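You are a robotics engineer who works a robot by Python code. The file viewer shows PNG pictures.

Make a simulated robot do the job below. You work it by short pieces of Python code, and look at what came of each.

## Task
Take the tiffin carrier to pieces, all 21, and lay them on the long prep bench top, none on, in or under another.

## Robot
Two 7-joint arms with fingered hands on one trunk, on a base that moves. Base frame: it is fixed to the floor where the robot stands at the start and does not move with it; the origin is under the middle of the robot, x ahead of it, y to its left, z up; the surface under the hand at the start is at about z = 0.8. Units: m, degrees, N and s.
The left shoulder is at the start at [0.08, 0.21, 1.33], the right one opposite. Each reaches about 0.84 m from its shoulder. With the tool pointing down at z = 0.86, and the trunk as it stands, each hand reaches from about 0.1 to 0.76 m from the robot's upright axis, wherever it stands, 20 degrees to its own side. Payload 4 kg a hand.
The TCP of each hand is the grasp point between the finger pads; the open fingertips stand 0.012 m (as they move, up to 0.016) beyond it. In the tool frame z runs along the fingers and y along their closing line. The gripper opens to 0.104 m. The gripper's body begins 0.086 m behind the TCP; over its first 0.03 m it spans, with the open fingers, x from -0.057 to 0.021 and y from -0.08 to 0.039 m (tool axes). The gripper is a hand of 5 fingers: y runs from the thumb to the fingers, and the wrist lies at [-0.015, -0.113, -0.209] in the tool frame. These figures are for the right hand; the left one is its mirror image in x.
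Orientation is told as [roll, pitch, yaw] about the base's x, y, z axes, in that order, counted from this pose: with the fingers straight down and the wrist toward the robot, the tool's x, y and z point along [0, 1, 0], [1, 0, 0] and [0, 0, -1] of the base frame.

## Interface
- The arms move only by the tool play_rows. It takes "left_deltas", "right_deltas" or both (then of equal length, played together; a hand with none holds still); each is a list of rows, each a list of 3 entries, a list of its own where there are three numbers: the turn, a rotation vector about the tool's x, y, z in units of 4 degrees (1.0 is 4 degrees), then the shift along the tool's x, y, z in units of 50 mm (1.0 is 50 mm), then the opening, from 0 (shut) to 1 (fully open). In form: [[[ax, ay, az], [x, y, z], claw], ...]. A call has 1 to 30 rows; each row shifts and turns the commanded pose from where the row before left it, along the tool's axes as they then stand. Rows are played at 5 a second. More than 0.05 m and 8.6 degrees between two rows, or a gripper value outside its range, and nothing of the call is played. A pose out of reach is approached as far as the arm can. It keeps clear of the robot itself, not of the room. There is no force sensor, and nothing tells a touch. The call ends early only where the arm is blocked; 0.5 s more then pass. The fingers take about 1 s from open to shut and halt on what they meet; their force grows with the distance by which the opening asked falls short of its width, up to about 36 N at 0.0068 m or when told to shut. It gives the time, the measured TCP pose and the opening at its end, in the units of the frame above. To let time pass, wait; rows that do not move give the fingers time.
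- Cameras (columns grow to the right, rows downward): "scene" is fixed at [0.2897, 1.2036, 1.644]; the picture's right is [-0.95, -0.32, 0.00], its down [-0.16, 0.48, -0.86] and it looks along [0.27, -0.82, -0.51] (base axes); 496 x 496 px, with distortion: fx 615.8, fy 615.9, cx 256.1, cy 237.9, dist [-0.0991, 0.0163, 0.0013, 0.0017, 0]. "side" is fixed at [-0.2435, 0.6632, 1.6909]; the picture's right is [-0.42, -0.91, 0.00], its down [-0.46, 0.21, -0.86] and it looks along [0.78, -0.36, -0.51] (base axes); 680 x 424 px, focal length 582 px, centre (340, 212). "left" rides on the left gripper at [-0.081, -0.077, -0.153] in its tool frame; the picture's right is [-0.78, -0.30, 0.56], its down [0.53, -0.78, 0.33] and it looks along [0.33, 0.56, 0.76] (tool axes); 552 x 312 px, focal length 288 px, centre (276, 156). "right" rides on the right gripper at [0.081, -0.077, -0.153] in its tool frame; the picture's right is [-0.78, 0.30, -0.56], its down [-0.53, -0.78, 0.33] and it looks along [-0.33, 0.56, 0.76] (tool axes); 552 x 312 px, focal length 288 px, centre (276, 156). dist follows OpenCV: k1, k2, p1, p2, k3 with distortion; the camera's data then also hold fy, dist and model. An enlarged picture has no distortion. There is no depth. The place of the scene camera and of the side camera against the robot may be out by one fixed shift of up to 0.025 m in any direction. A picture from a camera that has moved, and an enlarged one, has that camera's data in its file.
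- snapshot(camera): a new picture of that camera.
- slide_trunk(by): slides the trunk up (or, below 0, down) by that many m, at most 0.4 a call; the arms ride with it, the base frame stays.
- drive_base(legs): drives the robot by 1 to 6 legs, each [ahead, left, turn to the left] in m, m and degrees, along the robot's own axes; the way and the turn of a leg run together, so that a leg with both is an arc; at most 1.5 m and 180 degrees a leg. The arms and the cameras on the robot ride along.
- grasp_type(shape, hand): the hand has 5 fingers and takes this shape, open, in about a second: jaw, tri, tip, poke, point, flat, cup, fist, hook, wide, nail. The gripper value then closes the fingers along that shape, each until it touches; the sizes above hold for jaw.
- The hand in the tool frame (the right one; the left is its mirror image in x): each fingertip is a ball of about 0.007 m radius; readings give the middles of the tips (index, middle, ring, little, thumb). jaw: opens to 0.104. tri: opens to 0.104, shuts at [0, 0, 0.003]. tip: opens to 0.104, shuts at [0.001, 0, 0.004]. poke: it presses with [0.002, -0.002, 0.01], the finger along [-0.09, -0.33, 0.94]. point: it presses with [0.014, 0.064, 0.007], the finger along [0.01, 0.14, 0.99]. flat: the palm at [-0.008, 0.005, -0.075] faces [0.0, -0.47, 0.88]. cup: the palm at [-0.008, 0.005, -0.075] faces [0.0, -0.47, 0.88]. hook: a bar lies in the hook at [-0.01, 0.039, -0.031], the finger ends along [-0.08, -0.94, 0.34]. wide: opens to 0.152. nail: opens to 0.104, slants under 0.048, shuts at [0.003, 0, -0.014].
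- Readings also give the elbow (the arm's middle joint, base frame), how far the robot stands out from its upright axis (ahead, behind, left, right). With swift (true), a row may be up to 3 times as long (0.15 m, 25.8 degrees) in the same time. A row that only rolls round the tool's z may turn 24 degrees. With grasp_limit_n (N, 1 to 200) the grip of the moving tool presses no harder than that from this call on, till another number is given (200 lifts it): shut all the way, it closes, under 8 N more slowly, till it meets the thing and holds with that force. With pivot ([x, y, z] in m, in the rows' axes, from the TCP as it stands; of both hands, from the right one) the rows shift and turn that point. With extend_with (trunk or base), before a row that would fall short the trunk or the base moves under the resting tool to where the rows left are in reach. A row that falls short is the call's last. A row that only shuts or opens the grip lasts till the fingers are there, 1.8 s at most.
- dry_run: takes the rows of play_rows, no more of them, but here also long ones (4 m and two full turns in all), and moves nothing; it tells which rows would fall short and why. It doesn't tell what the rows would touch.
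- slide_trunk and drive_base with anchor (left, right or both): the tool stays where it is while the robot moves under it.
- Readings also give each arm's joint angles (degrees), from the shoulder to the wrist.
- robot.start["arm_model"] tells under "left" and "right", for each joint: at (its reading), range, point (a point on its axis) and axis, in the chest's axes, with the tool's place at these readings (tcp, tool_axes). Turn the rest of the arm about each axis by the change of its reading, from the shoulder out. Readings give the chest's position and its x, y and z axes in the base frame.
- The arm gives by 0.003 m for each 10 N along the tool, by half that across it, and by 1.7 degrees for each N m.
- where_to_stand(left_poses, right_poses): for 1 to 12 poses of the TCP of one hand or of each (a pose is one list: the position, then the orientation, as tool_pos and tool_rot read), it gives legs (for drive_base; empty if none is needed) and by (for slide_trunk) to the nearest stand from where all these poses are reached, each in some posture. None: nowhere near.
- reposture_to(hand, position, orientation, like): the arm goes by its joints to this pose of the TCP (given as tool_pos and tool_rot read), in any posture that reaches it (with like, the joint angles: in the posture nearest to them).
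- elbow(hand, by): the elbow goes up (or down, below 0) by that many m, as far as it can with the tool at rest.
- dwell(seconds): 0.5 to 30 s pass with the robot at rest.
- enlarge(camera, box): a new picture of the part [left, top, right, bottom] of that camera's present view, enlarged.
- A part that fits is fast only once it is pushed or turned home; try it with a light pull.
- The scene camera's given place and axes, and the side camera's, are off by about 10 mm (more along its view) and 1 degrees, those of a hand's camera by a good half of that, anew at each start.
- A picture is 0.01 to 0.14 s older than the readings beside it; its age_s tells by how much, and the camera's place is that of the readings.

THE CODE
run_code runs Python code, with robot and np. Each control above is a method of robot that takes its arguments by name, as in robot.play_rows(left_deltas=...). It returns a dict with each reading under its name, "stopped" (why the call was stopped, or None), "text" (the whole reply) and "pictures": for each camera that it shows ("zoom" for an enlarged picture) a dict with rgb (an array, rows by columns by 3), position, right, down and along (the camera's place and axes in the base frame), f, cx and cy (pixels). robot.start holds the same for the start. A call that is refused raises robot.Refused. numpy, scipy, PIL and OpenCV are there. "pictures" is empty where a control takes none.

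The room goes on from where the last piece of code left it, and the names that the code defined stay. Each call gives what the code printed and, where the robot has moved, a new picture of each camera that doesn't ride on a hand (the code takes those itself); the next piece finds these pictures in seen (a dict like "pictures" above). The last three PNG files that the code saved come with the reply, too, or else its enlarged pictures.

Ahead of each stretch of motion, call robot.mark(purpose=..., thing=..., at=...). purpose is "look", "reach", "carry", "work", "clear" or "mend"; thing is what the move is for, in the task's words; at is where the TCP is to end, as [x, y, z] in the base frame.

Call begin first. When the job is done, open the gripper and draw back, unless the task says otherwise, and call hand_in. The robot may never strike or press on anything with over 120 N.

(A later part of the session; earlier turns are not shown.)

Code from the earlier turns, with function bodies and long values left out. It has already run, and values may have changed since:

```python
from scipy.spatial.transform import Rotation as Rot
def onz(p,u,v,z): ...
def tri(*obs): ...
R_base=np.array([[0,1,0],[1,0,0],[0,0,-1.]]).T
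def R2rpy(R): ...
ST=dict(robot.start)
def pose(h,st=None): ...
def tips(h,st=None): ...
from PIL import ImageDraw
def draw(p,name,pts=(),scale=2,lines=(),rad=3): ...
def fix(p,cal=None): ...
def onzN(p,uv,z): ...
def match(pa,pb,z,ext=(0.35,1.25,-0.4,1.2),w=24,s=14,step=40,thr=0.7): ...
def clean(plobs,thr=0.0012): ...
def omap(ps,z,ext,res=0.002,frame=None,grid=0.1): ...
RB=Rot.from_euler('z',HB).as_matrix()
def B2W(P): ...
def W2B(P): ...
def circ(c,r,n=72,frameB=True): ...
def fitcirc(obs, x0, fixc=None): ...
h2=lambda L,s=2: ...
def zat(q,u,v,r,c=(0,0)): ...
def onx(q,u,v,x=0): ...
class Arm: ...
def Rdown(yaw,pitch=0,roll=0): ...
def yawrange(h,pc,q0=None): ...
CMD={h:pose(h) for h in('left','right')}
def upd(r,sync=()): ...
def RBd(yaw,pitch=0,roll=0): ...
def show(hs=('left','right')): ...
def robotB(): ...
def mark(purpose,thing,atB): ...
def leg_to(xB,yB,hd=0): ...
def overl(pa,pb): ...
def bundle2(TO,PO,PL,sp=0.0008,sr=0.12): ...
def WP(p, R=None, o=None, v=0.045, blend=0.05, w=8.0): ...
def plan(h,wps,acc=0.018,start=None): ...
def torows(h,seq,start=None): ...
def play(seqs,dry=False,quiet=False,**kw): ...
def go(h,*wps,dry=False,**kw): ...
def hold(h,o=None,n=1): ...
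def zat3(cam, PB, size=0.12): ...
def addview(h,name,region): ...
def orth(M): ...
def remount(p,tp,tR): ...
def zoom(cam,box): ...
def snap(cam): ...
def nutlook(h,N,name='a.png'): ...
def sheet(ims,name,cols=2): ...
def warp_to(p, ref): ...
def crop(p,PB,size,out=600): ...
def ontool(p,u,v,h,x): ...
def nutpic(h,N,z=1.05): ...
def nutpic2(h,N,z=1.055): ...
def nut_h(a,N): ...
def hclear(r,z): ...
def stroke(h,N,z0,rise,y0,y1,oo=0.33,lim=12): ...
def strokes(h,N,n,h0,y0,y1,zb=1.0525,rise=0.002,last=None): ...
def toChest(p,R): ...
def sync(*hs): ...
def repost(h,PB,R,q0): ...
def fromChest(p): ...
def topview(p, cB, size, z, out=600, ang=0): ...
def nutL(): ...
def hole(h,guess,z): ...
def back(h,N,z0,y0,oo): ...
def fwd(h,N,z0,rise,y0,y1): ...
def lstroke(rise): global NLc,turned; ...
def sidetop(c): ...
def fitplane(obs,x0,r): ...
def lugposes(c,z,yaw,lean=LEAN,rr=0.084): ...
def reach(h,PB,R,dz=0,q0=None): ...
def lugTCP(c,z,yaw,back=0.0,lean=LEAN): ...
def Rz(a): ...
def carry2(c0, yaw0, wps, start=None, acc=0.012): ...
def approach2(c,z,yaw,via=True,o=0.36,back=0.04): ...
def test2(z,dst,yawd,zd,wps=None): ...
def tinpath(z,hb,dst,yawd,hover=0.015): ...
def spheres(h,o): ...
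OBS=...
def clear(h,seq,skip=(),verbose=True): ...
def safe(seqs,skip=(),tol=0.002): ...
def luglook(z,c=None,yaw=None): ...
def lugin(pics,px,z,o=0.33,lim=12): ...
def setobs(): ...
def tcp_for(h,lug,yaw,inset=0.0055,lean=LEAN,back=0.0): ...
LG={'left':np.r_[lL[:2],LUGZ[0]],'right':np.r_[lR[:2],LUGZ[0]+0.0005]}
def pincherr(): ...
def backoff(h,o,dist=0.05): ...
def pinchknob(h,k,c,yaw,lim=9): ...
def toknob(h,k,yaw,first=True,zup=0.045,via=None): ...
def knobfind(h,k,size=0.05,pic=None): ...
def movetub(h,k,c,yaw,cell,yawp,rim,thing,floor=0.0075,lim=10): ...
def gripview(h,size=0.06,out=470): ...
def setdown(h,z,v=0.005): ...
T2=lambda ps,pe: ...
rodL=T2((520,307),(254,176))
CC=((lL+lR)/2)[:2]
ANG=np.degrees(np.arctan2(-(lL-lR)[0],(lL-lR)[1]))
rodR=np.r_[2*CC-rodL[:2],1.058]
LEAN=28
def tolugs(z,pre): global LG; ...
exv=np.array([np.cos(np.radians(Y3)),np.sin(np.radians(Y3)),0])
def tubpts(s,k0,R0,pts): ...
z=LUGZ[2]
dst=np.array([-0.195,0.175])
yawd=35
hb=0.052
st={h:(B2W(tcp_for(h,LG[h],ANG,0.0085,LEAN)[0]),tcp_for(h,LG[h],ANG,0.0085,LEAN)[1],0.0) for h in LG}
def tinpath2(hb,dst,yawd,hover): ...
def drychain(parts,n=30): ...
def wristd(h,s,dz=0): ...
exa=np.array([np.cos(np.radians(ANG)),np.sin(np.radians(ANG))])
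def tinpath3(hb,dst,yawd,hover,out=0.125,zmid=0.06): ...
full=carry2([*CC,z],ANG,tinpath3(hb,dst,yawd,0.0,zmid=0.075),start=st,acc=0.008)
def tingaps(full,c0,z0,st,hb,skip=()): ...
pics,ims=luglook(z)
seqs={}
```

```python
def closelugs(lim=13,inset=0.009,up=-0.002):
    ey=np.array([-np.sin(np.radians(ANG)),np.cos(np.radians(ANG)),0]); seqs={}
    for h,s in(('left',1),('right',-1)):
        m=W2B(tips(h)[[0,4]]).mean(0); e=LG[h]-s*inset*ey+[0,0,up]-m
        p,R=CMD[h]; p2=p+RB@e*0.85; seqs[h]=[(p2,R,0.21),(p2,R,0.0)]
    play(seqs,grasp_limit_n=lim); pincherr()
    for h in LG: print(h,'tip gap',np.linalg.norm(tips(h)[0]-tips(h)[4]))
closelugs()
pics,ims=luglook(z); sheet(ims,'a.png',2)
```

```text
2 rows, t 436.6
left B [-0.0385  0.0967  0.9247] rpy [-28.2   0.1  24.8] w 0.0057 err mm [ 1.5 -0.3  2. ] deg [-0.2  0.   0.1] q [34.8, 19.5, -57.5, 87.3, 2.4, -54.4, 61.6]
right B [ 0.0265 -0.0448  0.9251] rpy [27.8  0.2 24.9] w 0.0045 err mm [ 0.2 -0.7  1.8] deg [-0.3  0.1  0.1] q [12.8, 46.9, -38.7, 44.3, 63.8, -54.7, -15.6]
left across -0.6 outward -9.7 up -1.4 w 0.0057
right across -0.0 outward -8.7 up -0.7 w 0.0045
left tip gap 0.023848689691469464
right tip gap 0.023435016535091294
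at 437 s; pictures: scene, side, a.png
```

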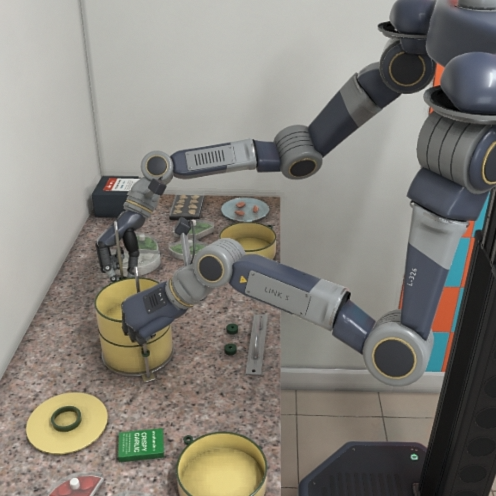

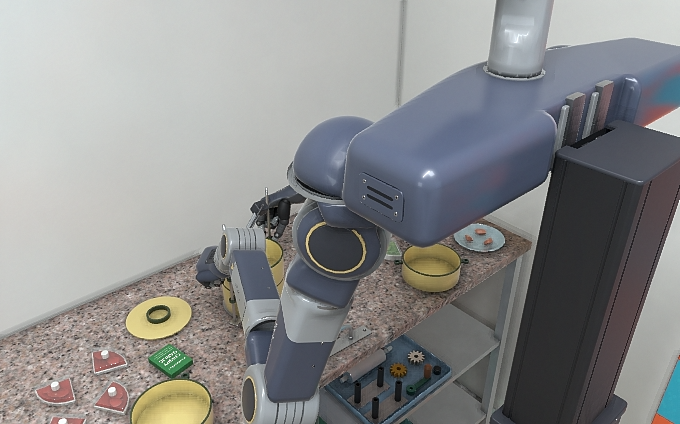

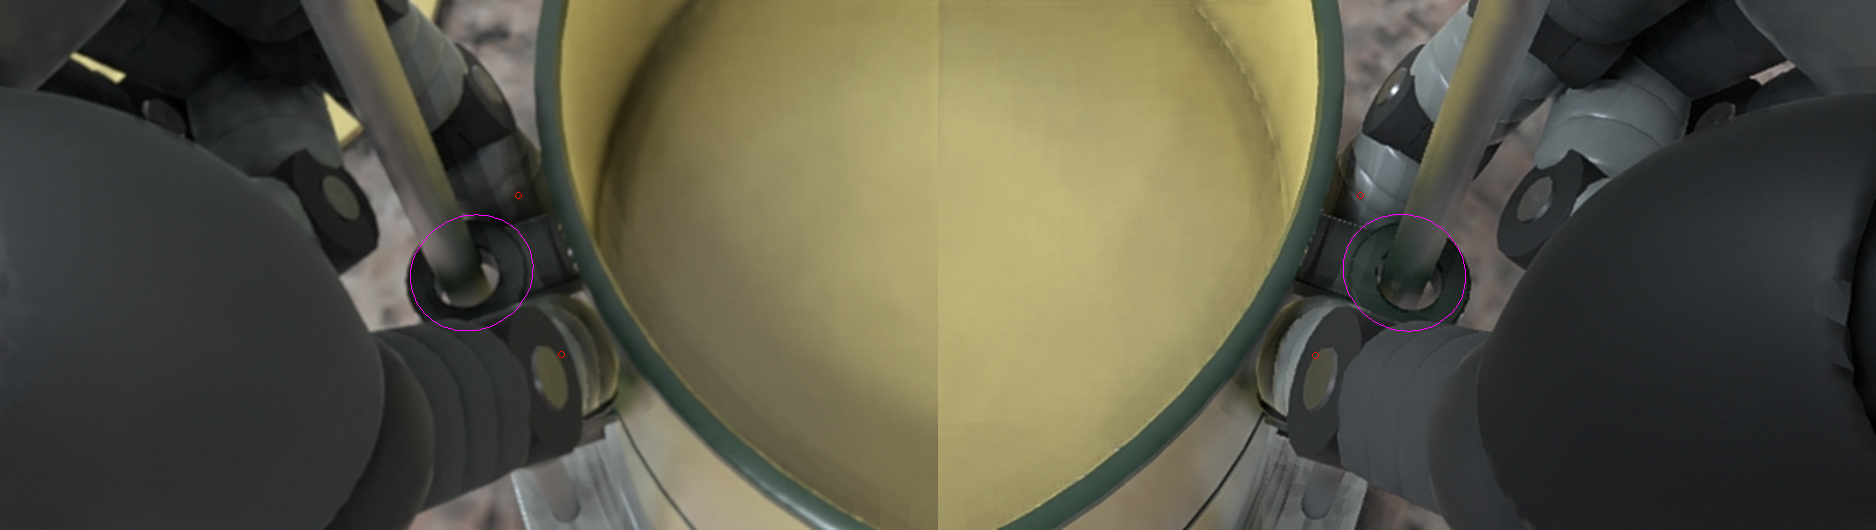

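```python
mark('carry','third tin',[*dst,0.8+hb])
up=carry2([*CC,z],ANG,[WP([*CC,z+0.03],ANG,v=0.01)])
play({h:hold(h)+up[h] for h in up},quiet=True)
g=[np.linalg.norm(tips(h)[0]-tips(h)[4]) for h in LG]; print(g); assert min(g)>0.018
a=zat3('scene',[*CC,0.92],0.3); im0=draw(fix(a),None,[],1.0)
play(carry2([*CC,z+0.03],ANG,[WP([*CC,1.083],ANG,v=0.016)],acc=0.008))
g=[np.linalg.norm(tips(h)[0]-tips(h)[4]) for h in LG]; print(g)
pics,ims=luglook(1.083); 
a=zat3('scene',[*CC,0.92],0.3)
sheet(ims+[im0,draw(fix(a),None,[],1.4)],'a.png',2)
for h in LG: print(h, W2B(tips(h)[[0,4]]).mean(0))
```

```text
[np.float64(0.018405433980213565), np.float64(0.01872191229548946)]
9 rows, t 440.4
left B [-0.0391  0.0991  1.0833] rpy [-27.8   0.2  24.9] w 0.0053 err mm [1.  2.  0.4] deg [0.1 0.3 0.1] q [28.8, 37.5, -51.1, 102.8, 14.0, -82.6, 66.0]
right B [ 0.0272 -0.0457  1.0826] rpy [28.  -0.1 24.8] w 0.0049 err mm [ 0.9 -1.5 -0.9] deg [ 0.  -0.1 -0. ] q [17.5, 57.3, -40.4, 61.7, 62.0, -71.1, 3.9]
[np.float64(0.018405433980213538), np.float64(0.01997673647020463)]
left [-0.0375  0.0968  1.0809]
right [ 0.0258 -0.0415  1.081 ]
at 440 s; pictures: scene, side, a.png
```

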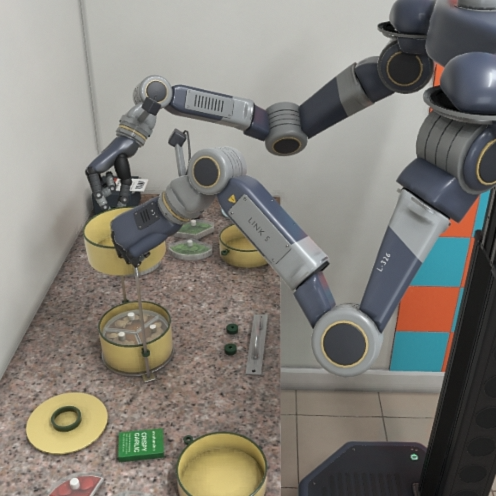

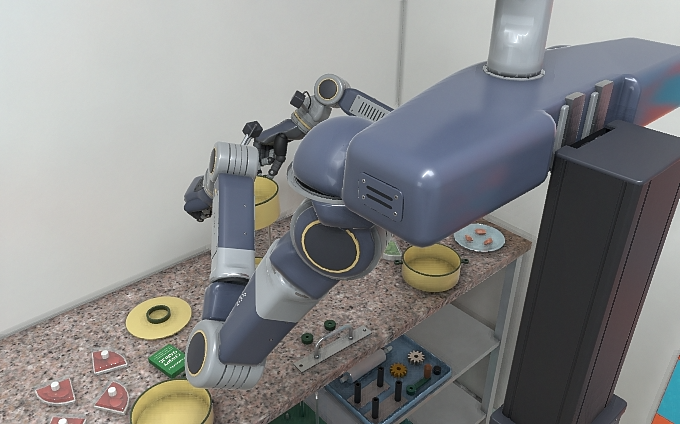

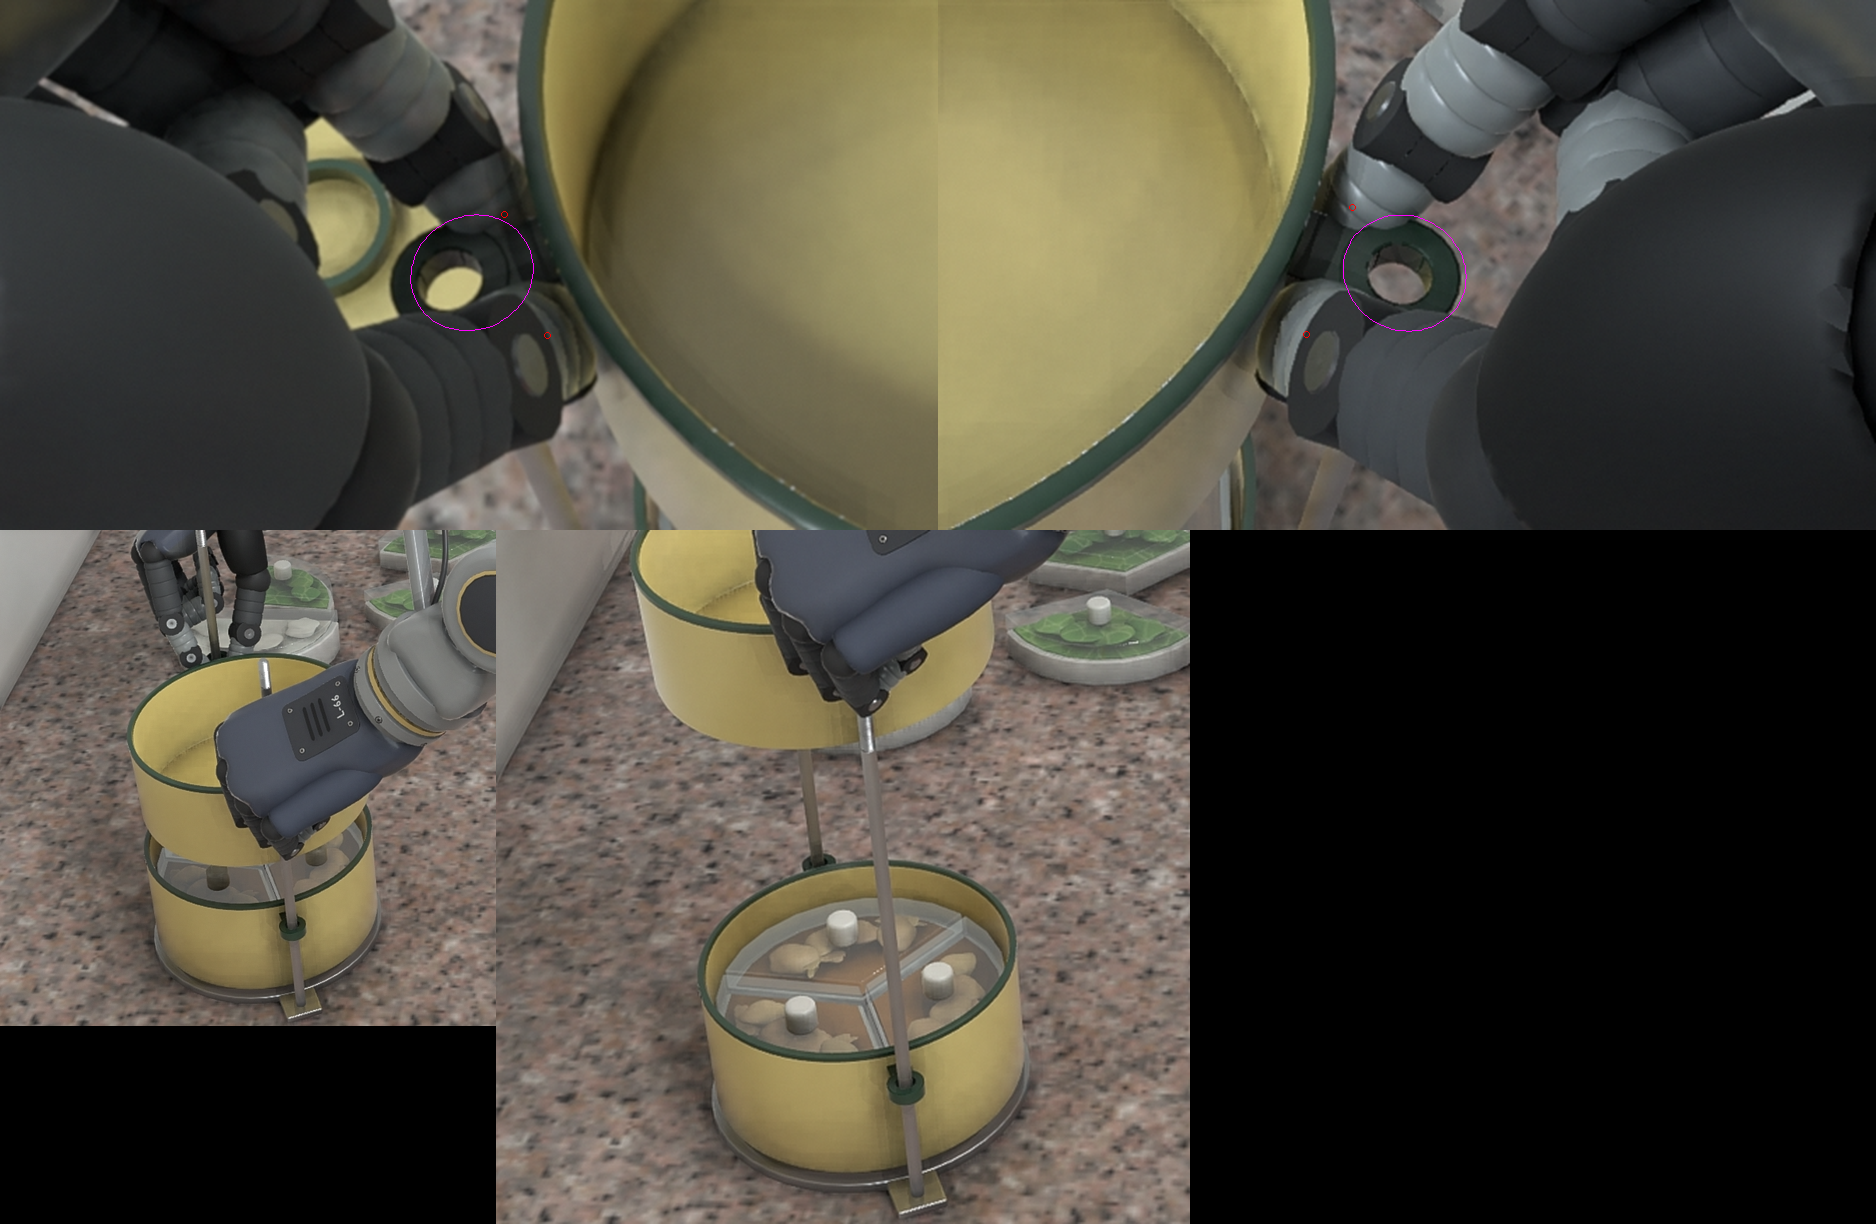

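```python
OBS['stack']=(*CC,0.069,0.8755)
st={h:(*CMD[h],0.0) for h in LG}
full=carry2([*CC,1.083],ANG,tinpath3(hb,dst,yawd,0.009,zmid=0.075)[1:],acc=0.008)
tingaps(full,CC,1.083,st,hb); assert safe(full,skip=('stack',))
play(full)
g=[np.linalg.norm(tips(h)[0]-tips(h)[4]) for h in LG]; print(g)
pics,ims=luglook(0.8+hb+0.009,dst,yawd); a=zat3('scene',[*dst,0.83],0.3); b=zat3('side',[*CC,0.87],0.25)
sheet(ims+[draw(fix(a),None,[],1.4),draw(fix(b),None,[],1.3)],'a.png',2)
for h in LG: print(h, W2B(tips(h)[[0,4]]).mean(0))
```

```text
tin gaps {'rodL': 0.014, 'rodR': 0.014, 'tin1': 0.021}
left near: {}
right near: {}
22 rows, t 445.8
left B [-0.2408  0.2392  0.8621] rpy [-27.9   0.4  35.4] w 0.0047 err mm [1.5 1.  1.2] deg [-0.1  0.4  0.3] q [26.1, -28.8, -0.9, 108.1, 24.1, -39.2, 6.1]
right B [-0.1518  0.1114  0.8607] rpy [28.1 -0.1 35.1] w 0.0038 err mm [ 0.1  0.5 -0.8] deg [ 0.1 -0.   0.2] q [9.0, 26.2, -55.2, 67.2, 48.1, -44.5, 2.4]
[np.float64(0.019550191814915786), np.float64(0.01994241710525585)]
left [-0.2399  0.2371  0.8596]
right [-0.1539  0.1123  0.8578]
at 446 s; pictures: scene, side, a.png
```

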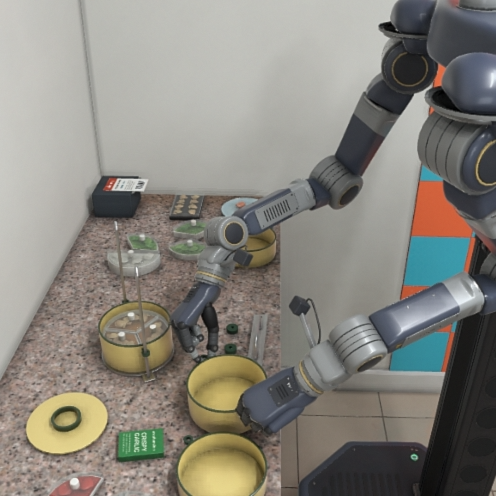

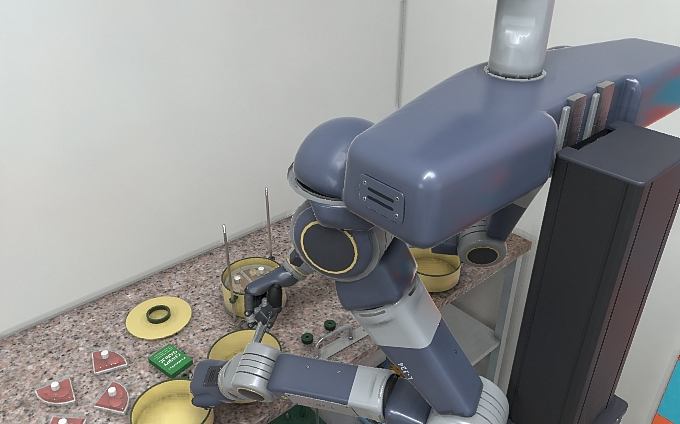

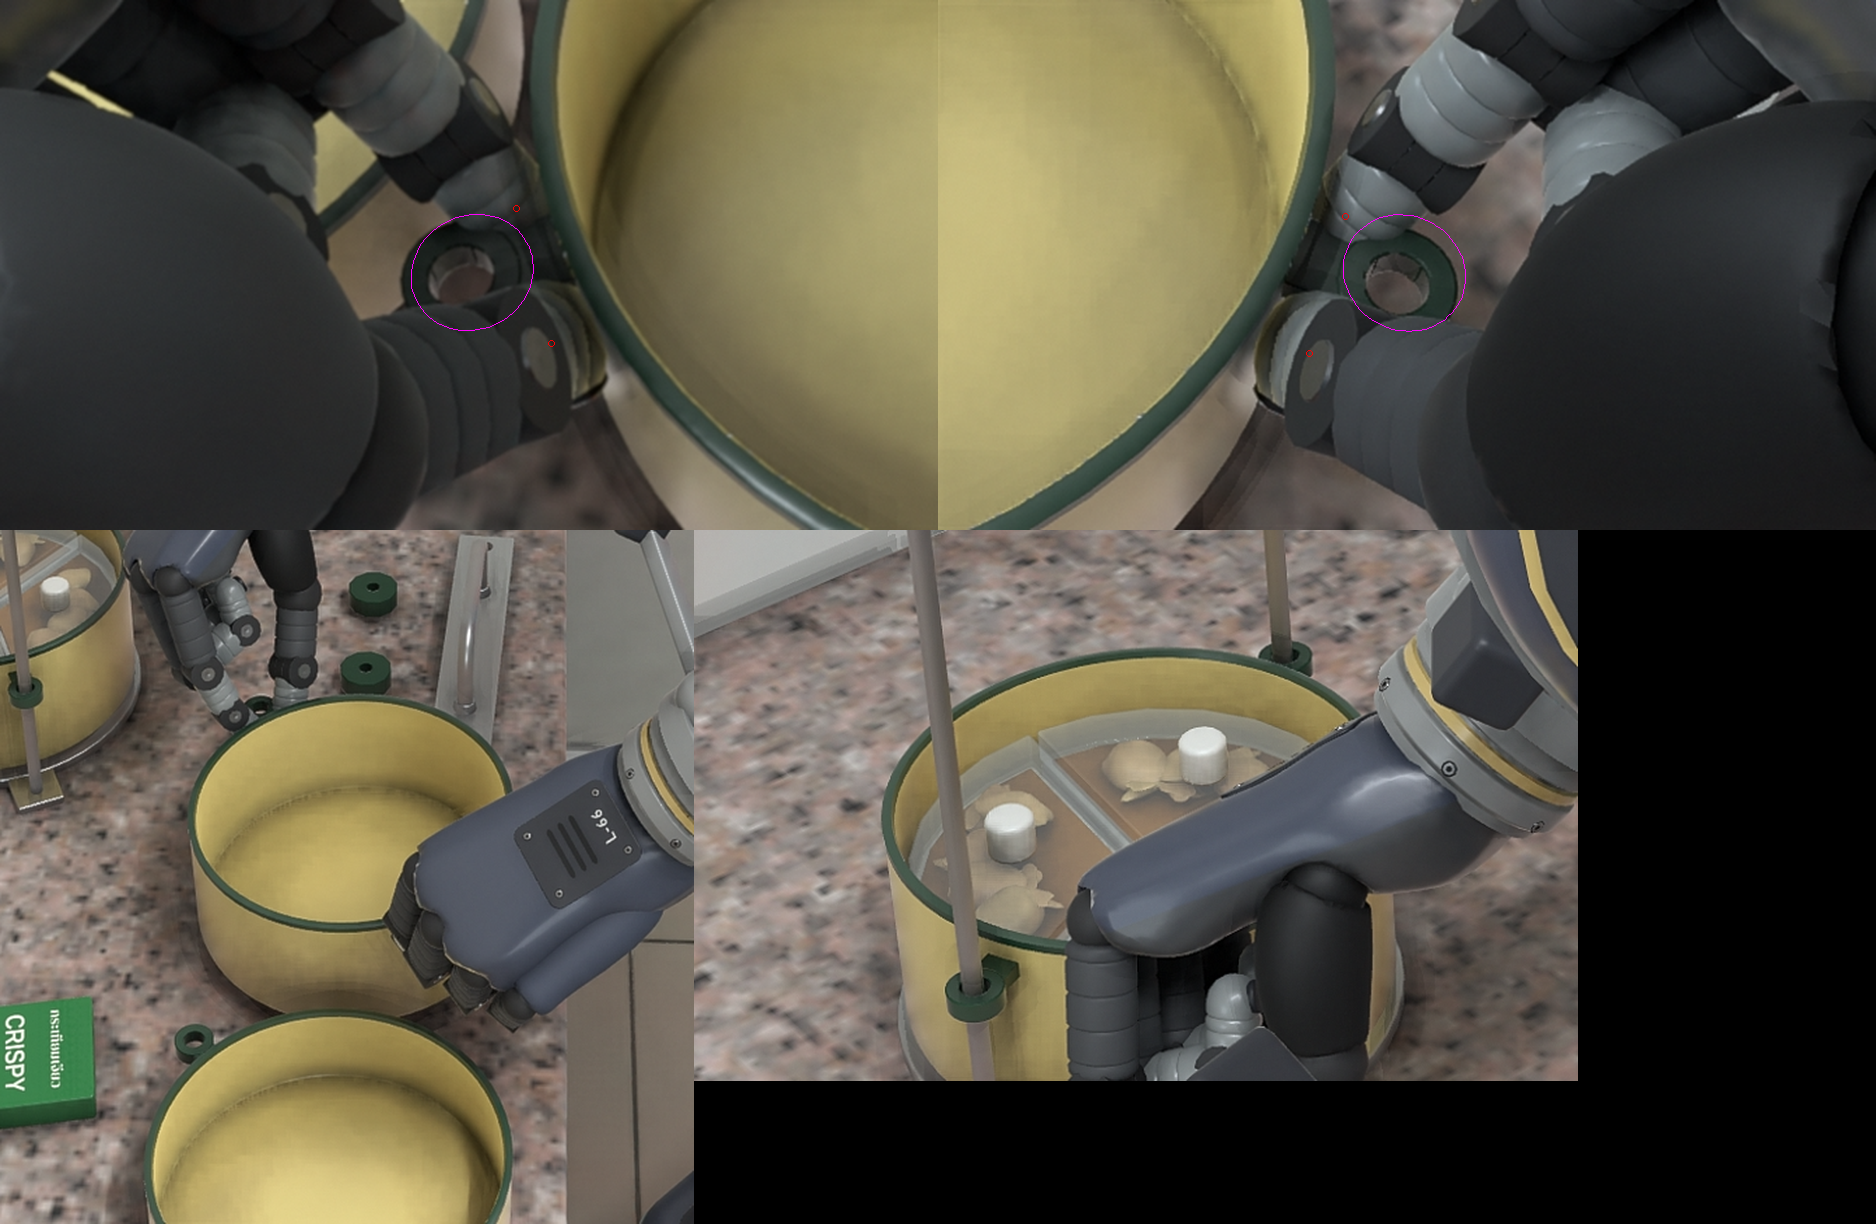

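```python
zc=0.8+hb+0.009
play(carry2([*dst,zc],yawd,[WP([*dst,zc-0.0115],yawd,v=0.005)]))
for h in LG: print(h, W2B(tips(h)[[0,4]]).mean(0))
OBS['tin3']=(*dst,0.069,0.861)
a=zat3('scene',[*CC,0.86],0.22); b=zat3('side',[*CC,0.87],0.22); pl=snap('left')
a2=zat3('scene',[*dst,0.83],0.25)
sheet([draw(fix(a),None,[],1.6),draw(fix(b),None,[],1.6),draw(fix(a2),None,[],1.4,[circ([*dst,0.8],0.0675),circ([*dst,0.860],0.0685)]),draw(fix(pl),None,[],1.6)],'a.png',2)
```

```text
3 rows, t 446.6
left B [-0.2423  0.24    0.8512] rpy [-28.    0.1  35.2] w 0.0047 err mm [-0.1  1.9  1.8] deg [-0.1  0.1  0.2] q [25.7, -28.4, -0.7, 106.0, 25.0, -37.4, 5.2]
right B [-0.1523  0.1121  0.8522] rpy [28.1 -0.2 35.2] w 0.0038 err mm [-0.3  1.1  2.2] deg [ 0.2 -0.1  0.2] q [8.5, 26.0, -55.1, 65.5, 49.0, -43.0, 1.0]
left [-0.2414  0.2379  0.8487]
right [-0.1543  0.113   0.8493]
at 447 s; pictures: scene, side, a.png
```

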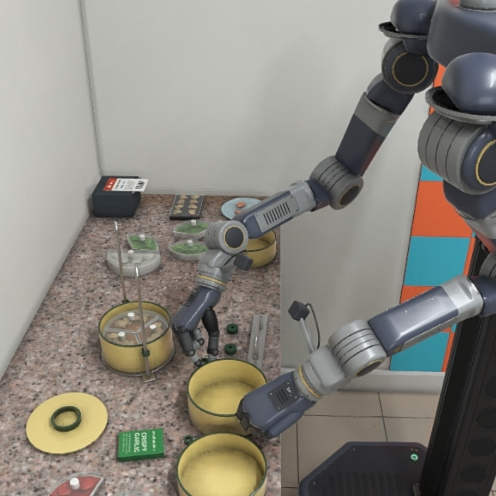

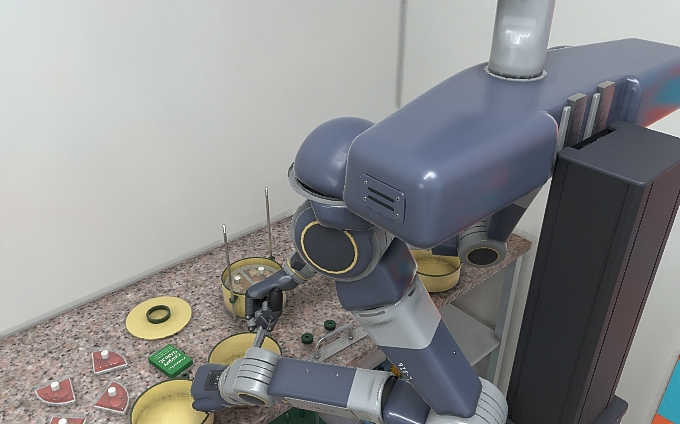

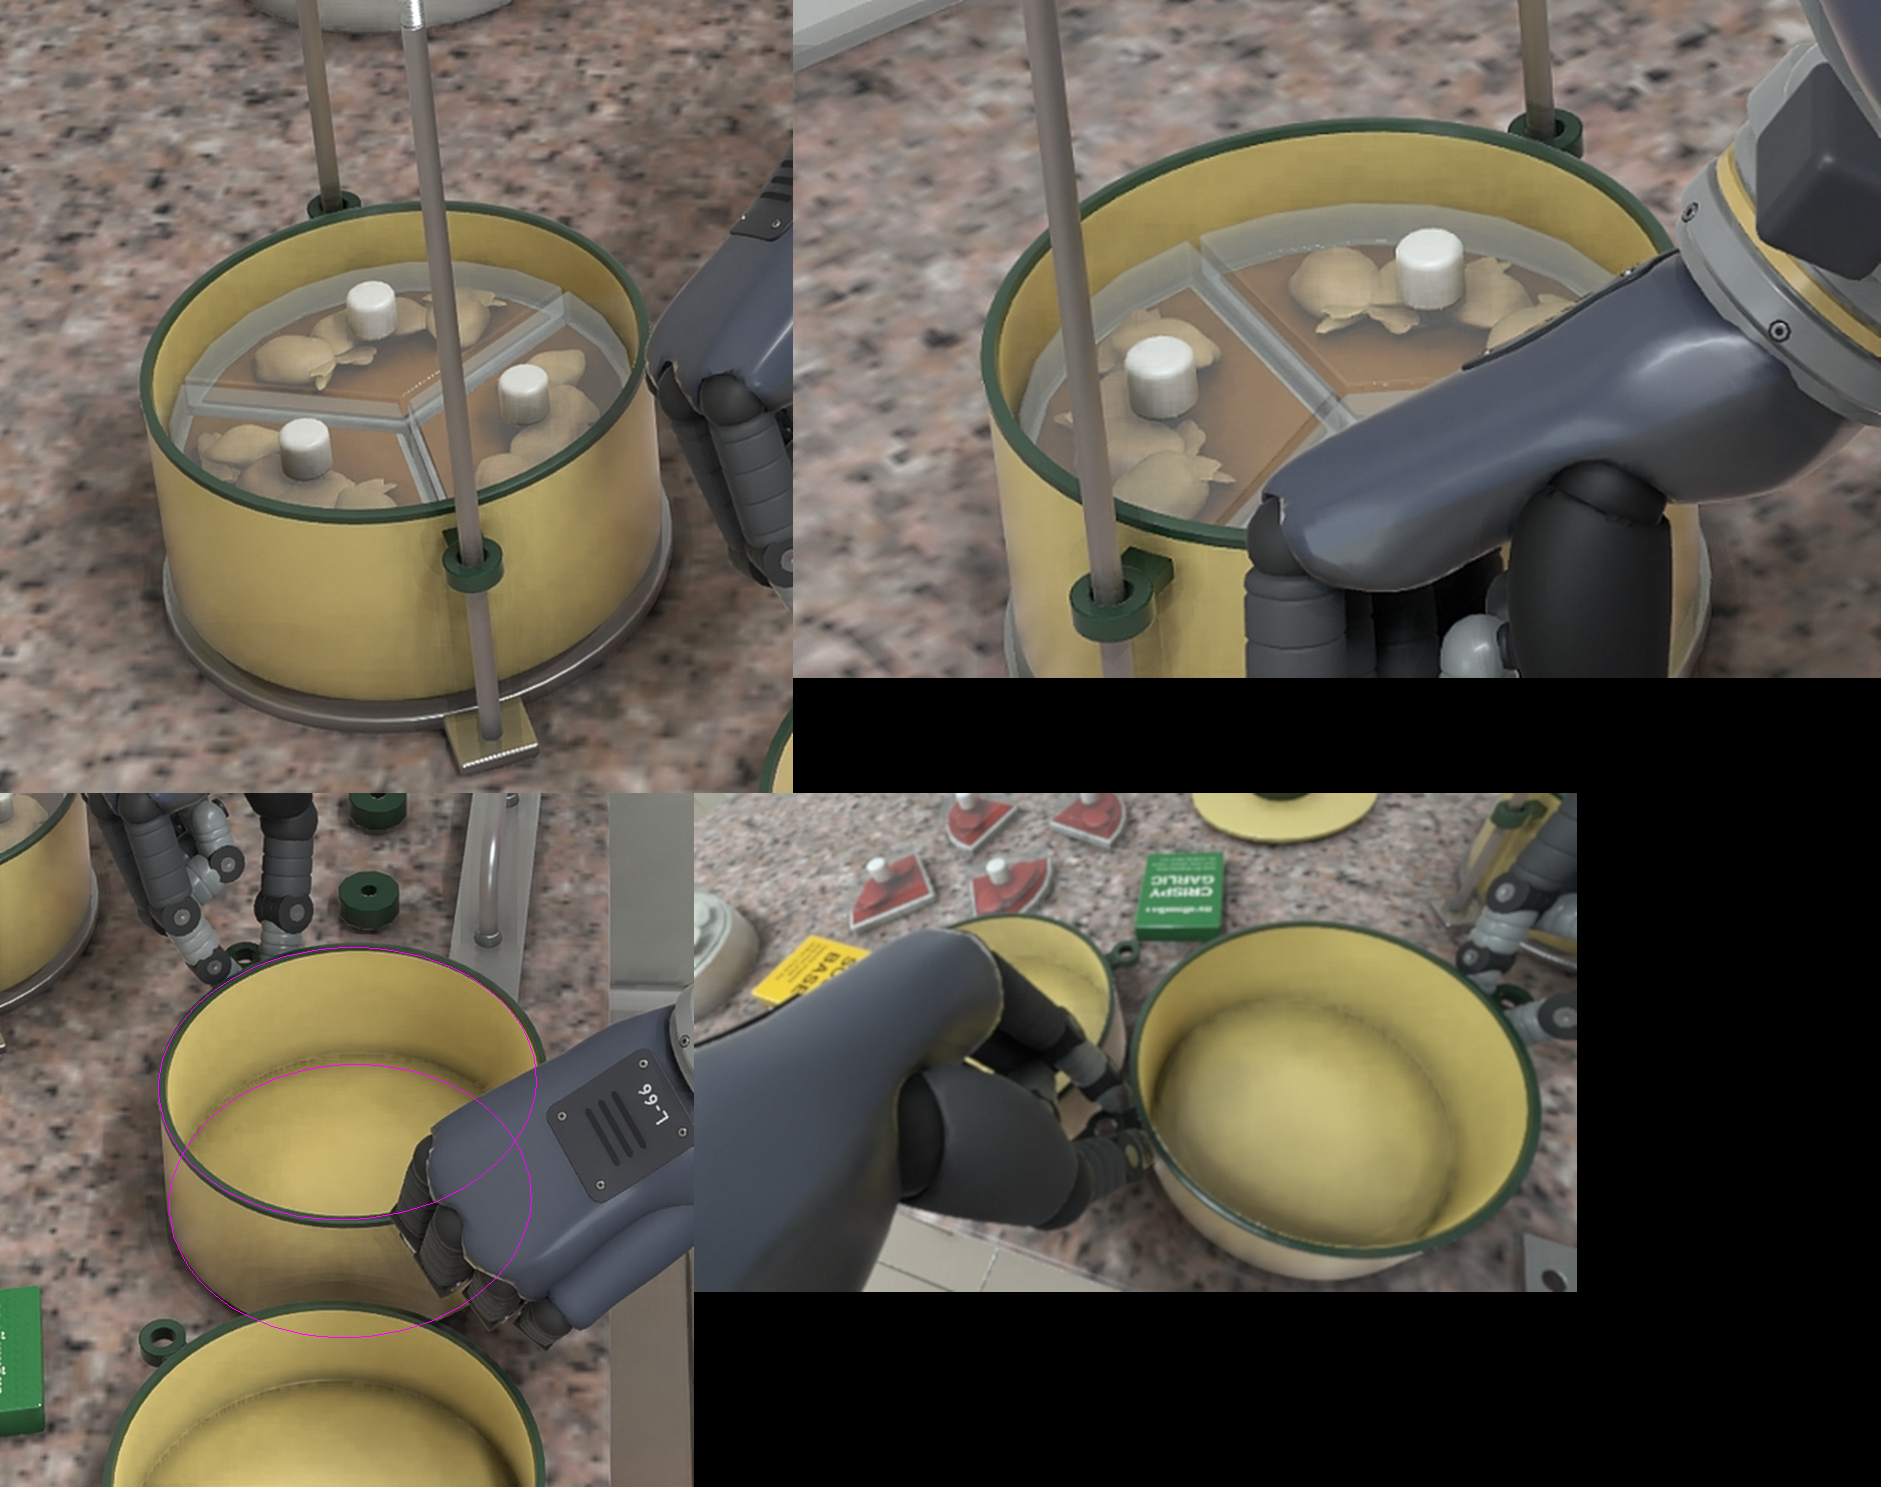

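```python
K4=[]
for u,v in[((371,295),(1429-793,245)),((305,434),(1161-793,356))]:
    X,res=tri((fix(a),u[0]/1.6,u[1]/1.6),(fix(b),v[0]/1.6,v[1]/1.6)); print(W2B(X),res); K4.append(W2B(X))
K4.append(W2B(onz(fix(a),523/1.6,378/1.6,np.mean([k[2] for k in K4])))); K4=np.array(K4); print(K4,K4.mean(0))
for k in K4:
    d=k[:2]-CC; print('dir',np.degrees(np.arctan2(d[1],d[0])),np.linalg.norm(d))
def gaps(h,k,R,o=0.25):
    S=spheres(h,o); X=W2B(B2W(k)+S[:,:3]@R.T); out=[]
    for rod in(rodL,rodR):
        dr=np.linalg.norm(X[:,:2]-rod[:2],axis=1)-0.003; dz=X[:,2]-1.058; out.append((np.where(dz>0,np.hypot(dr,dz),dr)-S[:,3]).min())
    r=np.linalg.norm(X[:,:2]-CC,axis=1); dr=np.abs(r-0.068)-0.002; dz=X[:,2]-0.875
    out.append((np.where(dz>0,np.hypot(np.maximum(dr,0),dz),dr)-S[:,3]).min()); return np.array(out)
for i,k in enumerate(K4):
    for h in('left','right'):
        print(i,h,[(y,*np.round(gaps(h,k,RBd(y))*1000).astype(int).tolist()) for y in range(-60,91,10) if gaps(h,k,RBd(y)).min()>-0.002])
```

```text
[ 0.0096 -0.0059  0.8696] [0.0002, 0.0002]
[0.0151 0.0557 0.8689] [0.0001, 0.0001]
[[ 0.0096 -0.0059  0.8696]
 [ 0.0151  0.0557  0.8689]
 [-0.0409  0.0296  0.8693]] [-0.0054  0.0265  0.8693]
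dir -66.17872469594842 0.035474505451386515
dir 55.746789397099114 0.03530171204587988
dir 175.17627741955175 0.03627684496195574
0 left [(-30, 8, 5, -1), (-20, 26, 9, 0), (-10, 41, 14, 2), (0, 48, 20, 4), (10, 53, 24, 7), (20, 57, 23, 10), (30, 58, 22, 10), (40, 55, 21, 7), (50, 52, 20, 5), (60, 51, 14, 2), (70, 54, 8, 0), (80, 59, 2, -1)]
0 right [(-40, 11, 2, -1)]
1 left [(20, 1, 38, -1), (30, 8, 19, -2)]
1 right [(-10, 1, 41, 4), (0, 7, 46, 2), (10, 18, 44, 0), (20, 26, 43, -2)]
2 left [(40, 7, 63, 0), (50, 13, 44, 2), (60, 21, 26, 4), (70, 26, 7, 6)]
2 right [(-60, 0, 62, 2), (-50, 6, 63, 0), (-40, 17, 63, -2), (40, 34, 45, 0), (50, 30, 44, 2), (60, 28, 39, 4), (70, 28, 34, 6), (80, 29, 27, 9), (90, 30, 15, 9)]
at 447 s; pictures: none, as the robot has not moved
```

```python
def Rl(yaw,roll=0,pitch=0): return RB@Rot.from_euler('z',yaw,degrees=True).as_matrix()@Rot.from_euler('y',pitch,degrees=True).as_matrix()@Rot.from_euler('x',roll,degrees=True).as_matrix()@R_base
assert np.allclose(Rl(20),RBd(20))
K4[:,2]=0.8693
for i,k in enumerate(K4):
    for h in('left','right'):
        res=[]
        for y in range(-70,91,5):
            for ro in(-20,-10,0,10,20):
                g=gaps(h,k,Rl(y,ro),0.24); res.append((min(g[0]/3,g[1]/3,g[2]),y,ro,np.round(g*1000).astype(int).tolist()))
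        res.sort(reverse=True); print(i,h,[r[1:] for r in res[:5]])
```

```text
0 left [(25, -10, [40, 41, 13]), (20, -10, [39, 40, 12]), (30, -10, [41, 40, 11]), (15, -10, [36, 38, 10]), (35, -20, [29, 38, 11])]
0 right [(20, -20, [50, 17, 16]), (25, -20, [58, 17, 14]), (50, -20, [61, 16, 6]), (30, -20, [59, 16, 12]), (45, -20, [63, 16, 7])]
1 left [(-10, 20, [28, 50, 8]), (-15, 20, [25, 49, 10]), (-20, 20, [21, 47, 12]), (-5, 20, [31, 48, 7]), (0, 20, [34, 46, 5])]
1 right [(0, 20, [9, 16, 4]), (-55, -20, [13, 60, 3]), (5, 20, [15, 12, 3]), (-50, -20, [7, 60, 4]), (-60, -20, [19, 60, 2])]
2 left [(85, -20, [30, 26, 7]), (65, 20, [26, 20, 7]), (90, -20, [31, 18, 8]), (65, 10, [23, 18, 7]), (60, 20, [26, 29, 6])]
2 right [(85, -10, [30, 47, 9]), (80, 0, [29, 27, 10]), (90, -10, [30, 41, 8]), (75, 0, [28, 32, 8]), (80, -10, [29, 51, 8])]
at 447 s; pictures: none, as the robot has not moved
```

```python
k=K4[2]; Y=70
hl,sl0,wl=backoff('left',0.3,0.07); hr,sr0,wr=backoff('right',0.3,0.045)
sl=hl+plan('left',[wl],start=sl0)
sr=hr+plan('right',[wr,WP(k+[-0.01,0,0.06],Y,0.28,v=0.03,blend=0.02),WP(k+[0,0,0.028],Y,0.26,v=0.02)],start=sr0)
clear('right',sr[3:]); clear('left',sl[3:])
assert safe({'left':sl,'right':sr},skip=('tin3',))
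mark('reach','first tub of the bottom tin',k)
play({'left':sl,'right':sr})
def knobview(h,k):
    d=zat3(h,k,0.09); T=topview(d,k[:2],0.05,k[2],500); dr=ImageDraw.Draw(T); dr.ellipse([182,182,318,318],outline=(255,0,0)); return T
c,r,T=knobfind('right',k); print(c,r,np.round((c-k[:2])*1000,1))
sheet([T,draw(fix(snap('right')),None,[],1.6)],'a.png',2)
```

```text
right near: {'stack': (0.0108, 6, 0)}
left near: {}
left near: {'tin1': (0.0092, 0, 1)}
right near: {'stack': (0.0108, 9, 0)}
10 rows, t 449.9
left B [-0.2614  0.2651  0.9112] rpy [-28.1   0.2  35.2] w 0.0291 err mm [-0.3  0.  -0. ] deg [-0.2  0.1  0.2] q [24.9, -30.5, 7.4, 118.1, 29.9, -49.5, 3.1]
right B [-0.0407  0.0314  0.8973] rpy [ 0.  -0.2 70.4] w 0.0228 err mm [0.2 1.8 0. ] deg [ 0.2 -0.1  0.4] q [7.7, 48.1, -56.6, 51.2, 64.8, -56.0, -46.6]
[-0.0396  0.0313] 0.006413267497929586 [1.3 1.7]
at 450 s; pictures: scene, side, a.png
```

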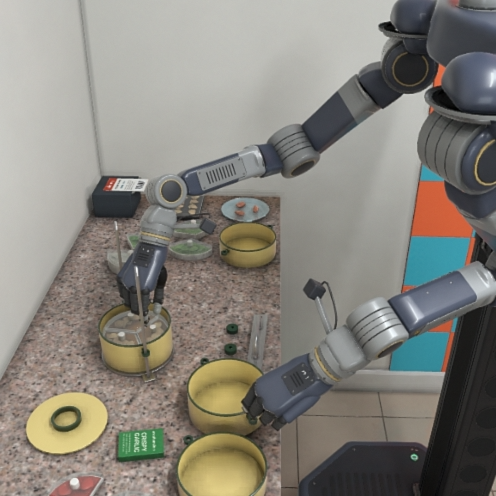

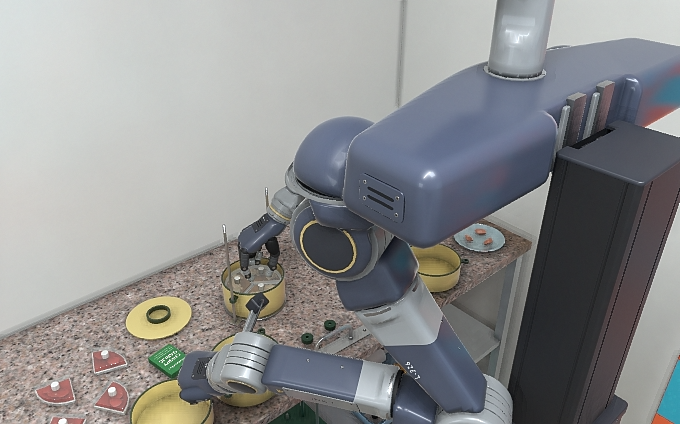

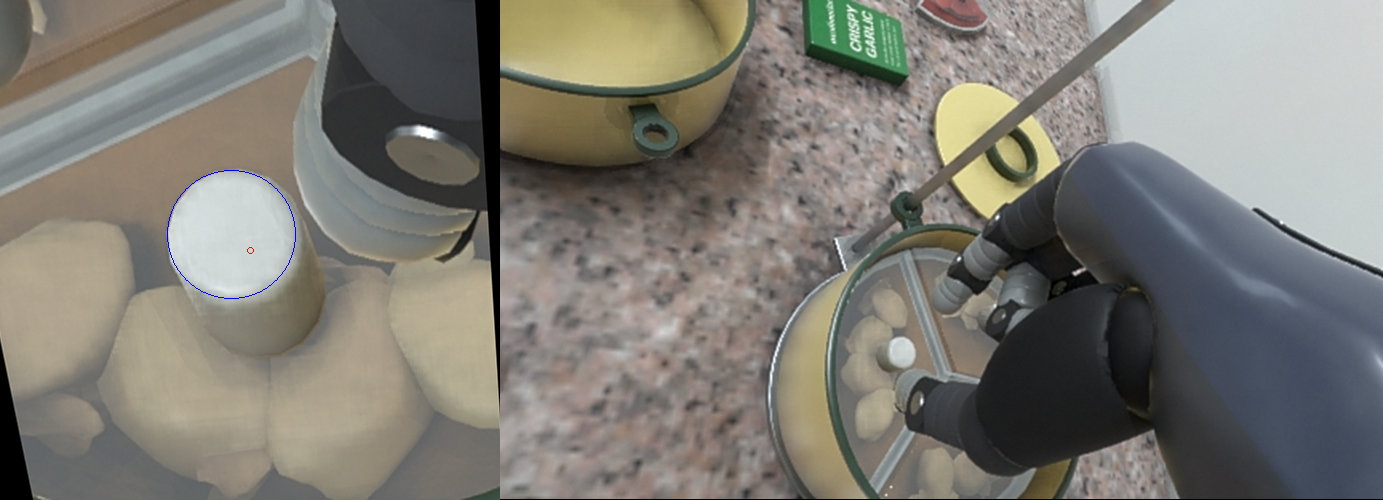

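```python
def pinch2(h,k,R,lim=12):
    sync(h); s=1 if h=='right' else -1
    aim=B2W(np.array(k)-[0,0,0.0035]); tgt=aim-R@np.array([0.0005*s,0,0.003])
    play({h:plan(h,[WP(W2B(tgt),R,0.24,v=0.012)])},quiet=True)
    e=aim-tips(h)[[0,4]].mean(0); el=e@R; print('before closing, knob from pinch mm',np.round(el*1000,1))
    seq=[]
    if abs(el[0])>0.0015 or abs(el[2])>0.002 or abs(el[1])>0.003: seq=[(CMD[h][0]+0.8*e,R,0.22)]
    p=seq[-1][0] if seq else CMD[h][0]
    play({h:seq+[(p,R,0.0)]},grasp_limit_n=lim,quiet=True); dd=np.linalg.norm(tips(h)[0]-tips(h)[4]); print('tip gap',dd,W2B(tips(h)[[0,4]]).mean(0)-k); assert dd>0.018
    return pose(h)[0][2]
K4[:,2]=0.8698; k=np.array([-0.0401,0.0309,0.8698])
zg=pinch2('right',k,RBd(Y)); print(zg)
cell=np.array([-0.058,-0.23])
mark('carry','first tub of the bottom tin',[*cell,zg-0.012])
p=W2B(CMD['right'][0])
play({'right':hold('right')+plan('right',[WP(p+[0,0,0.08],None,v=0.018)])})
print(np.linalg.norm(tips('right')[0]-tips('right')[4]))
a=zat3('scene',[*CC,0.89],0.22); b=zat3('side',[*CC,0.9],0.22)
sheet([draw(fix(a),None,[],1.6),draw(fix(b),None,[],1.6)],'a.png',2)
```

```text
before closing, knob from pinch mm [-0.2  0.4  1.4]
tip gap 0.02706233544984615 [-0.0014 -0.0018 -0.0021]
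0.8722
6 rows, t 453.3
right B [-0.0409  0.0303  0.9504] rpy [-0.  -0.1 69.9] w 0.0076 err mm [-1.3 -0.4  1.1] deg [ 0.1 -0.  -0. ] q [10.1, 51.3, -57.3, 58.9, 63.4, -61.7, -39.2]
0.022934907891683332
at 453 s; pictures: scene, side, a.png
```

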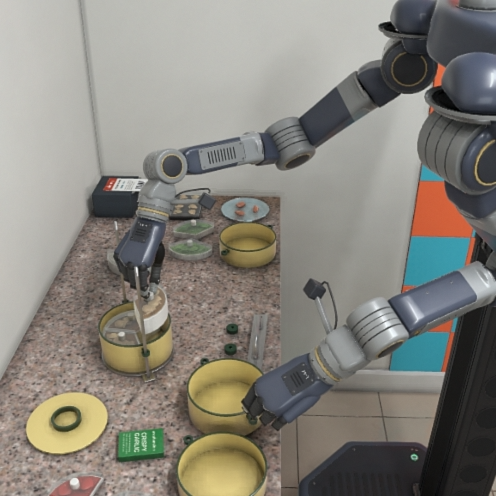

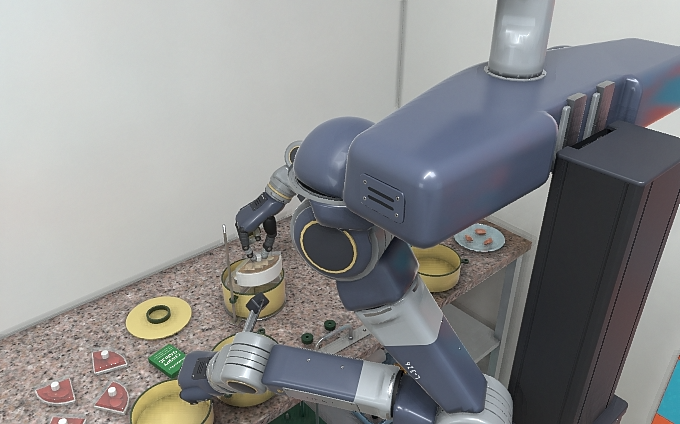

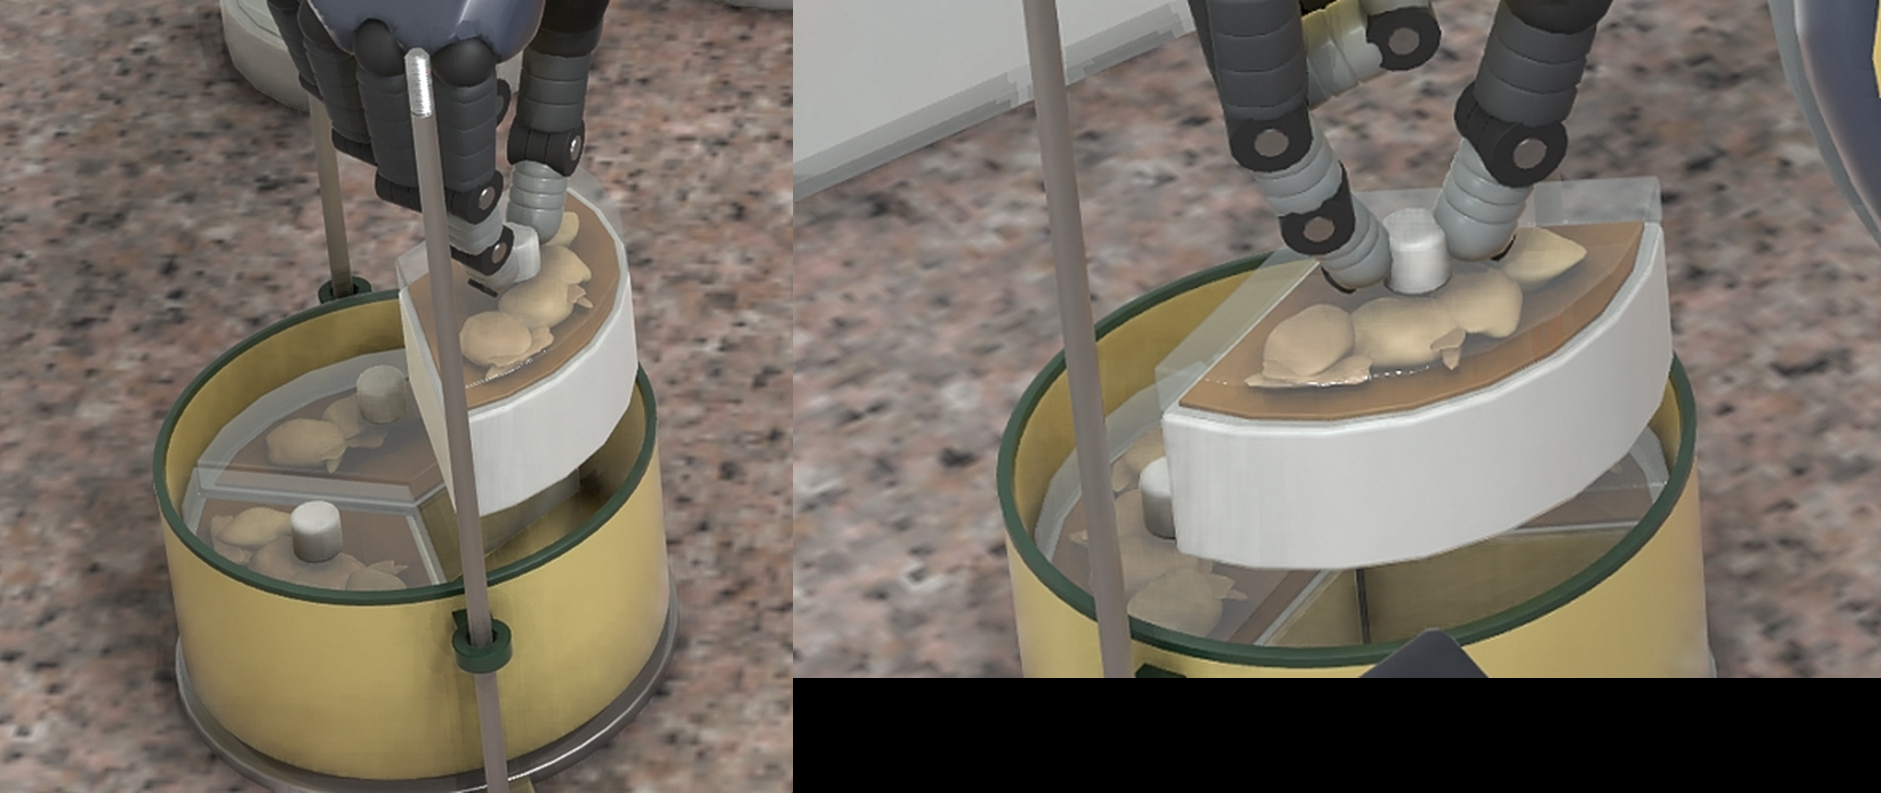

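```python
for uv in((1340-793,568),(1180-793,550),(1600-793,478)):
    zs=np.linspace(0.87,0.92,101); rr=[np.linalg.norm(W2B(onz(fix(b),uv[0]/1.6,uv[1]/1.6,zz))[:2]-CC-[-0.0005,0]) for zz in zs]
    print(zs[np.argmin(np.abs(np.array(rr)-0.0625))])
def third(k,outdeg):
    ap=np.array(k[:2])-0.0355*np.array([np.cos(np.radians(outdeg)),np.sin(np.radians(outdeg))]); th=np.radians(outdeg+np.linspace(-60,60,13))
    E=ap+0.064*np.c_[np.cos(th),np.sin(th)]; return np.r_[E,[ap+(E[0]-ap)*t for t in(0,.3,.6)],[ap+(E[-1]-ap)*t for t in(.3,.6)]]
def tubgaps(h,seq,pts,zb):
    p0,R0=CMD[h]; w={}
    for s in seq:
        q=W2B(s[0]+(s[1]@R0.T@(B2W(np.c_[pts,np.full(len(pts),zb)])-p0).T).T)
        for n,(x,y,r,zt) in OBS.items():
            dr=np.hypot(q[:,0]-x,q[:,1]-y)-r; dz=q[:,2]-zt; g=np.where((dr>0)&(dz>0),np.hypot(dr,dz),np.maximum(dr,dz)).min(); w[n]=min(w.get(n,9),round(float(g),3))
    print('tub gaps',{n:g for n,g in w.items() if g<0.03}); return w
p=W2B(CMD['right'][0]); zd=zg-0.012
seq=plan('right',[WP(p-0.115*exv,60,v=0.026,blend=0.05),WP([*cell,0.925],30,v=0.032,blend=0.03),WP([*cell,zd+0.007],30,v=0.018)],acc=0.012)
w=tubgaps('right',seq,third(k,175),0.8+p[2]-zd); print(safe({'right':seq}))
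```

```text
0.8905000000000001
0.8915
0.888
tub gaps {'rodL': 0.022, 'stack': 0.014, 'tub7': 0.029}
right near: {}
True
at 453 s; pictures: scene, side
```

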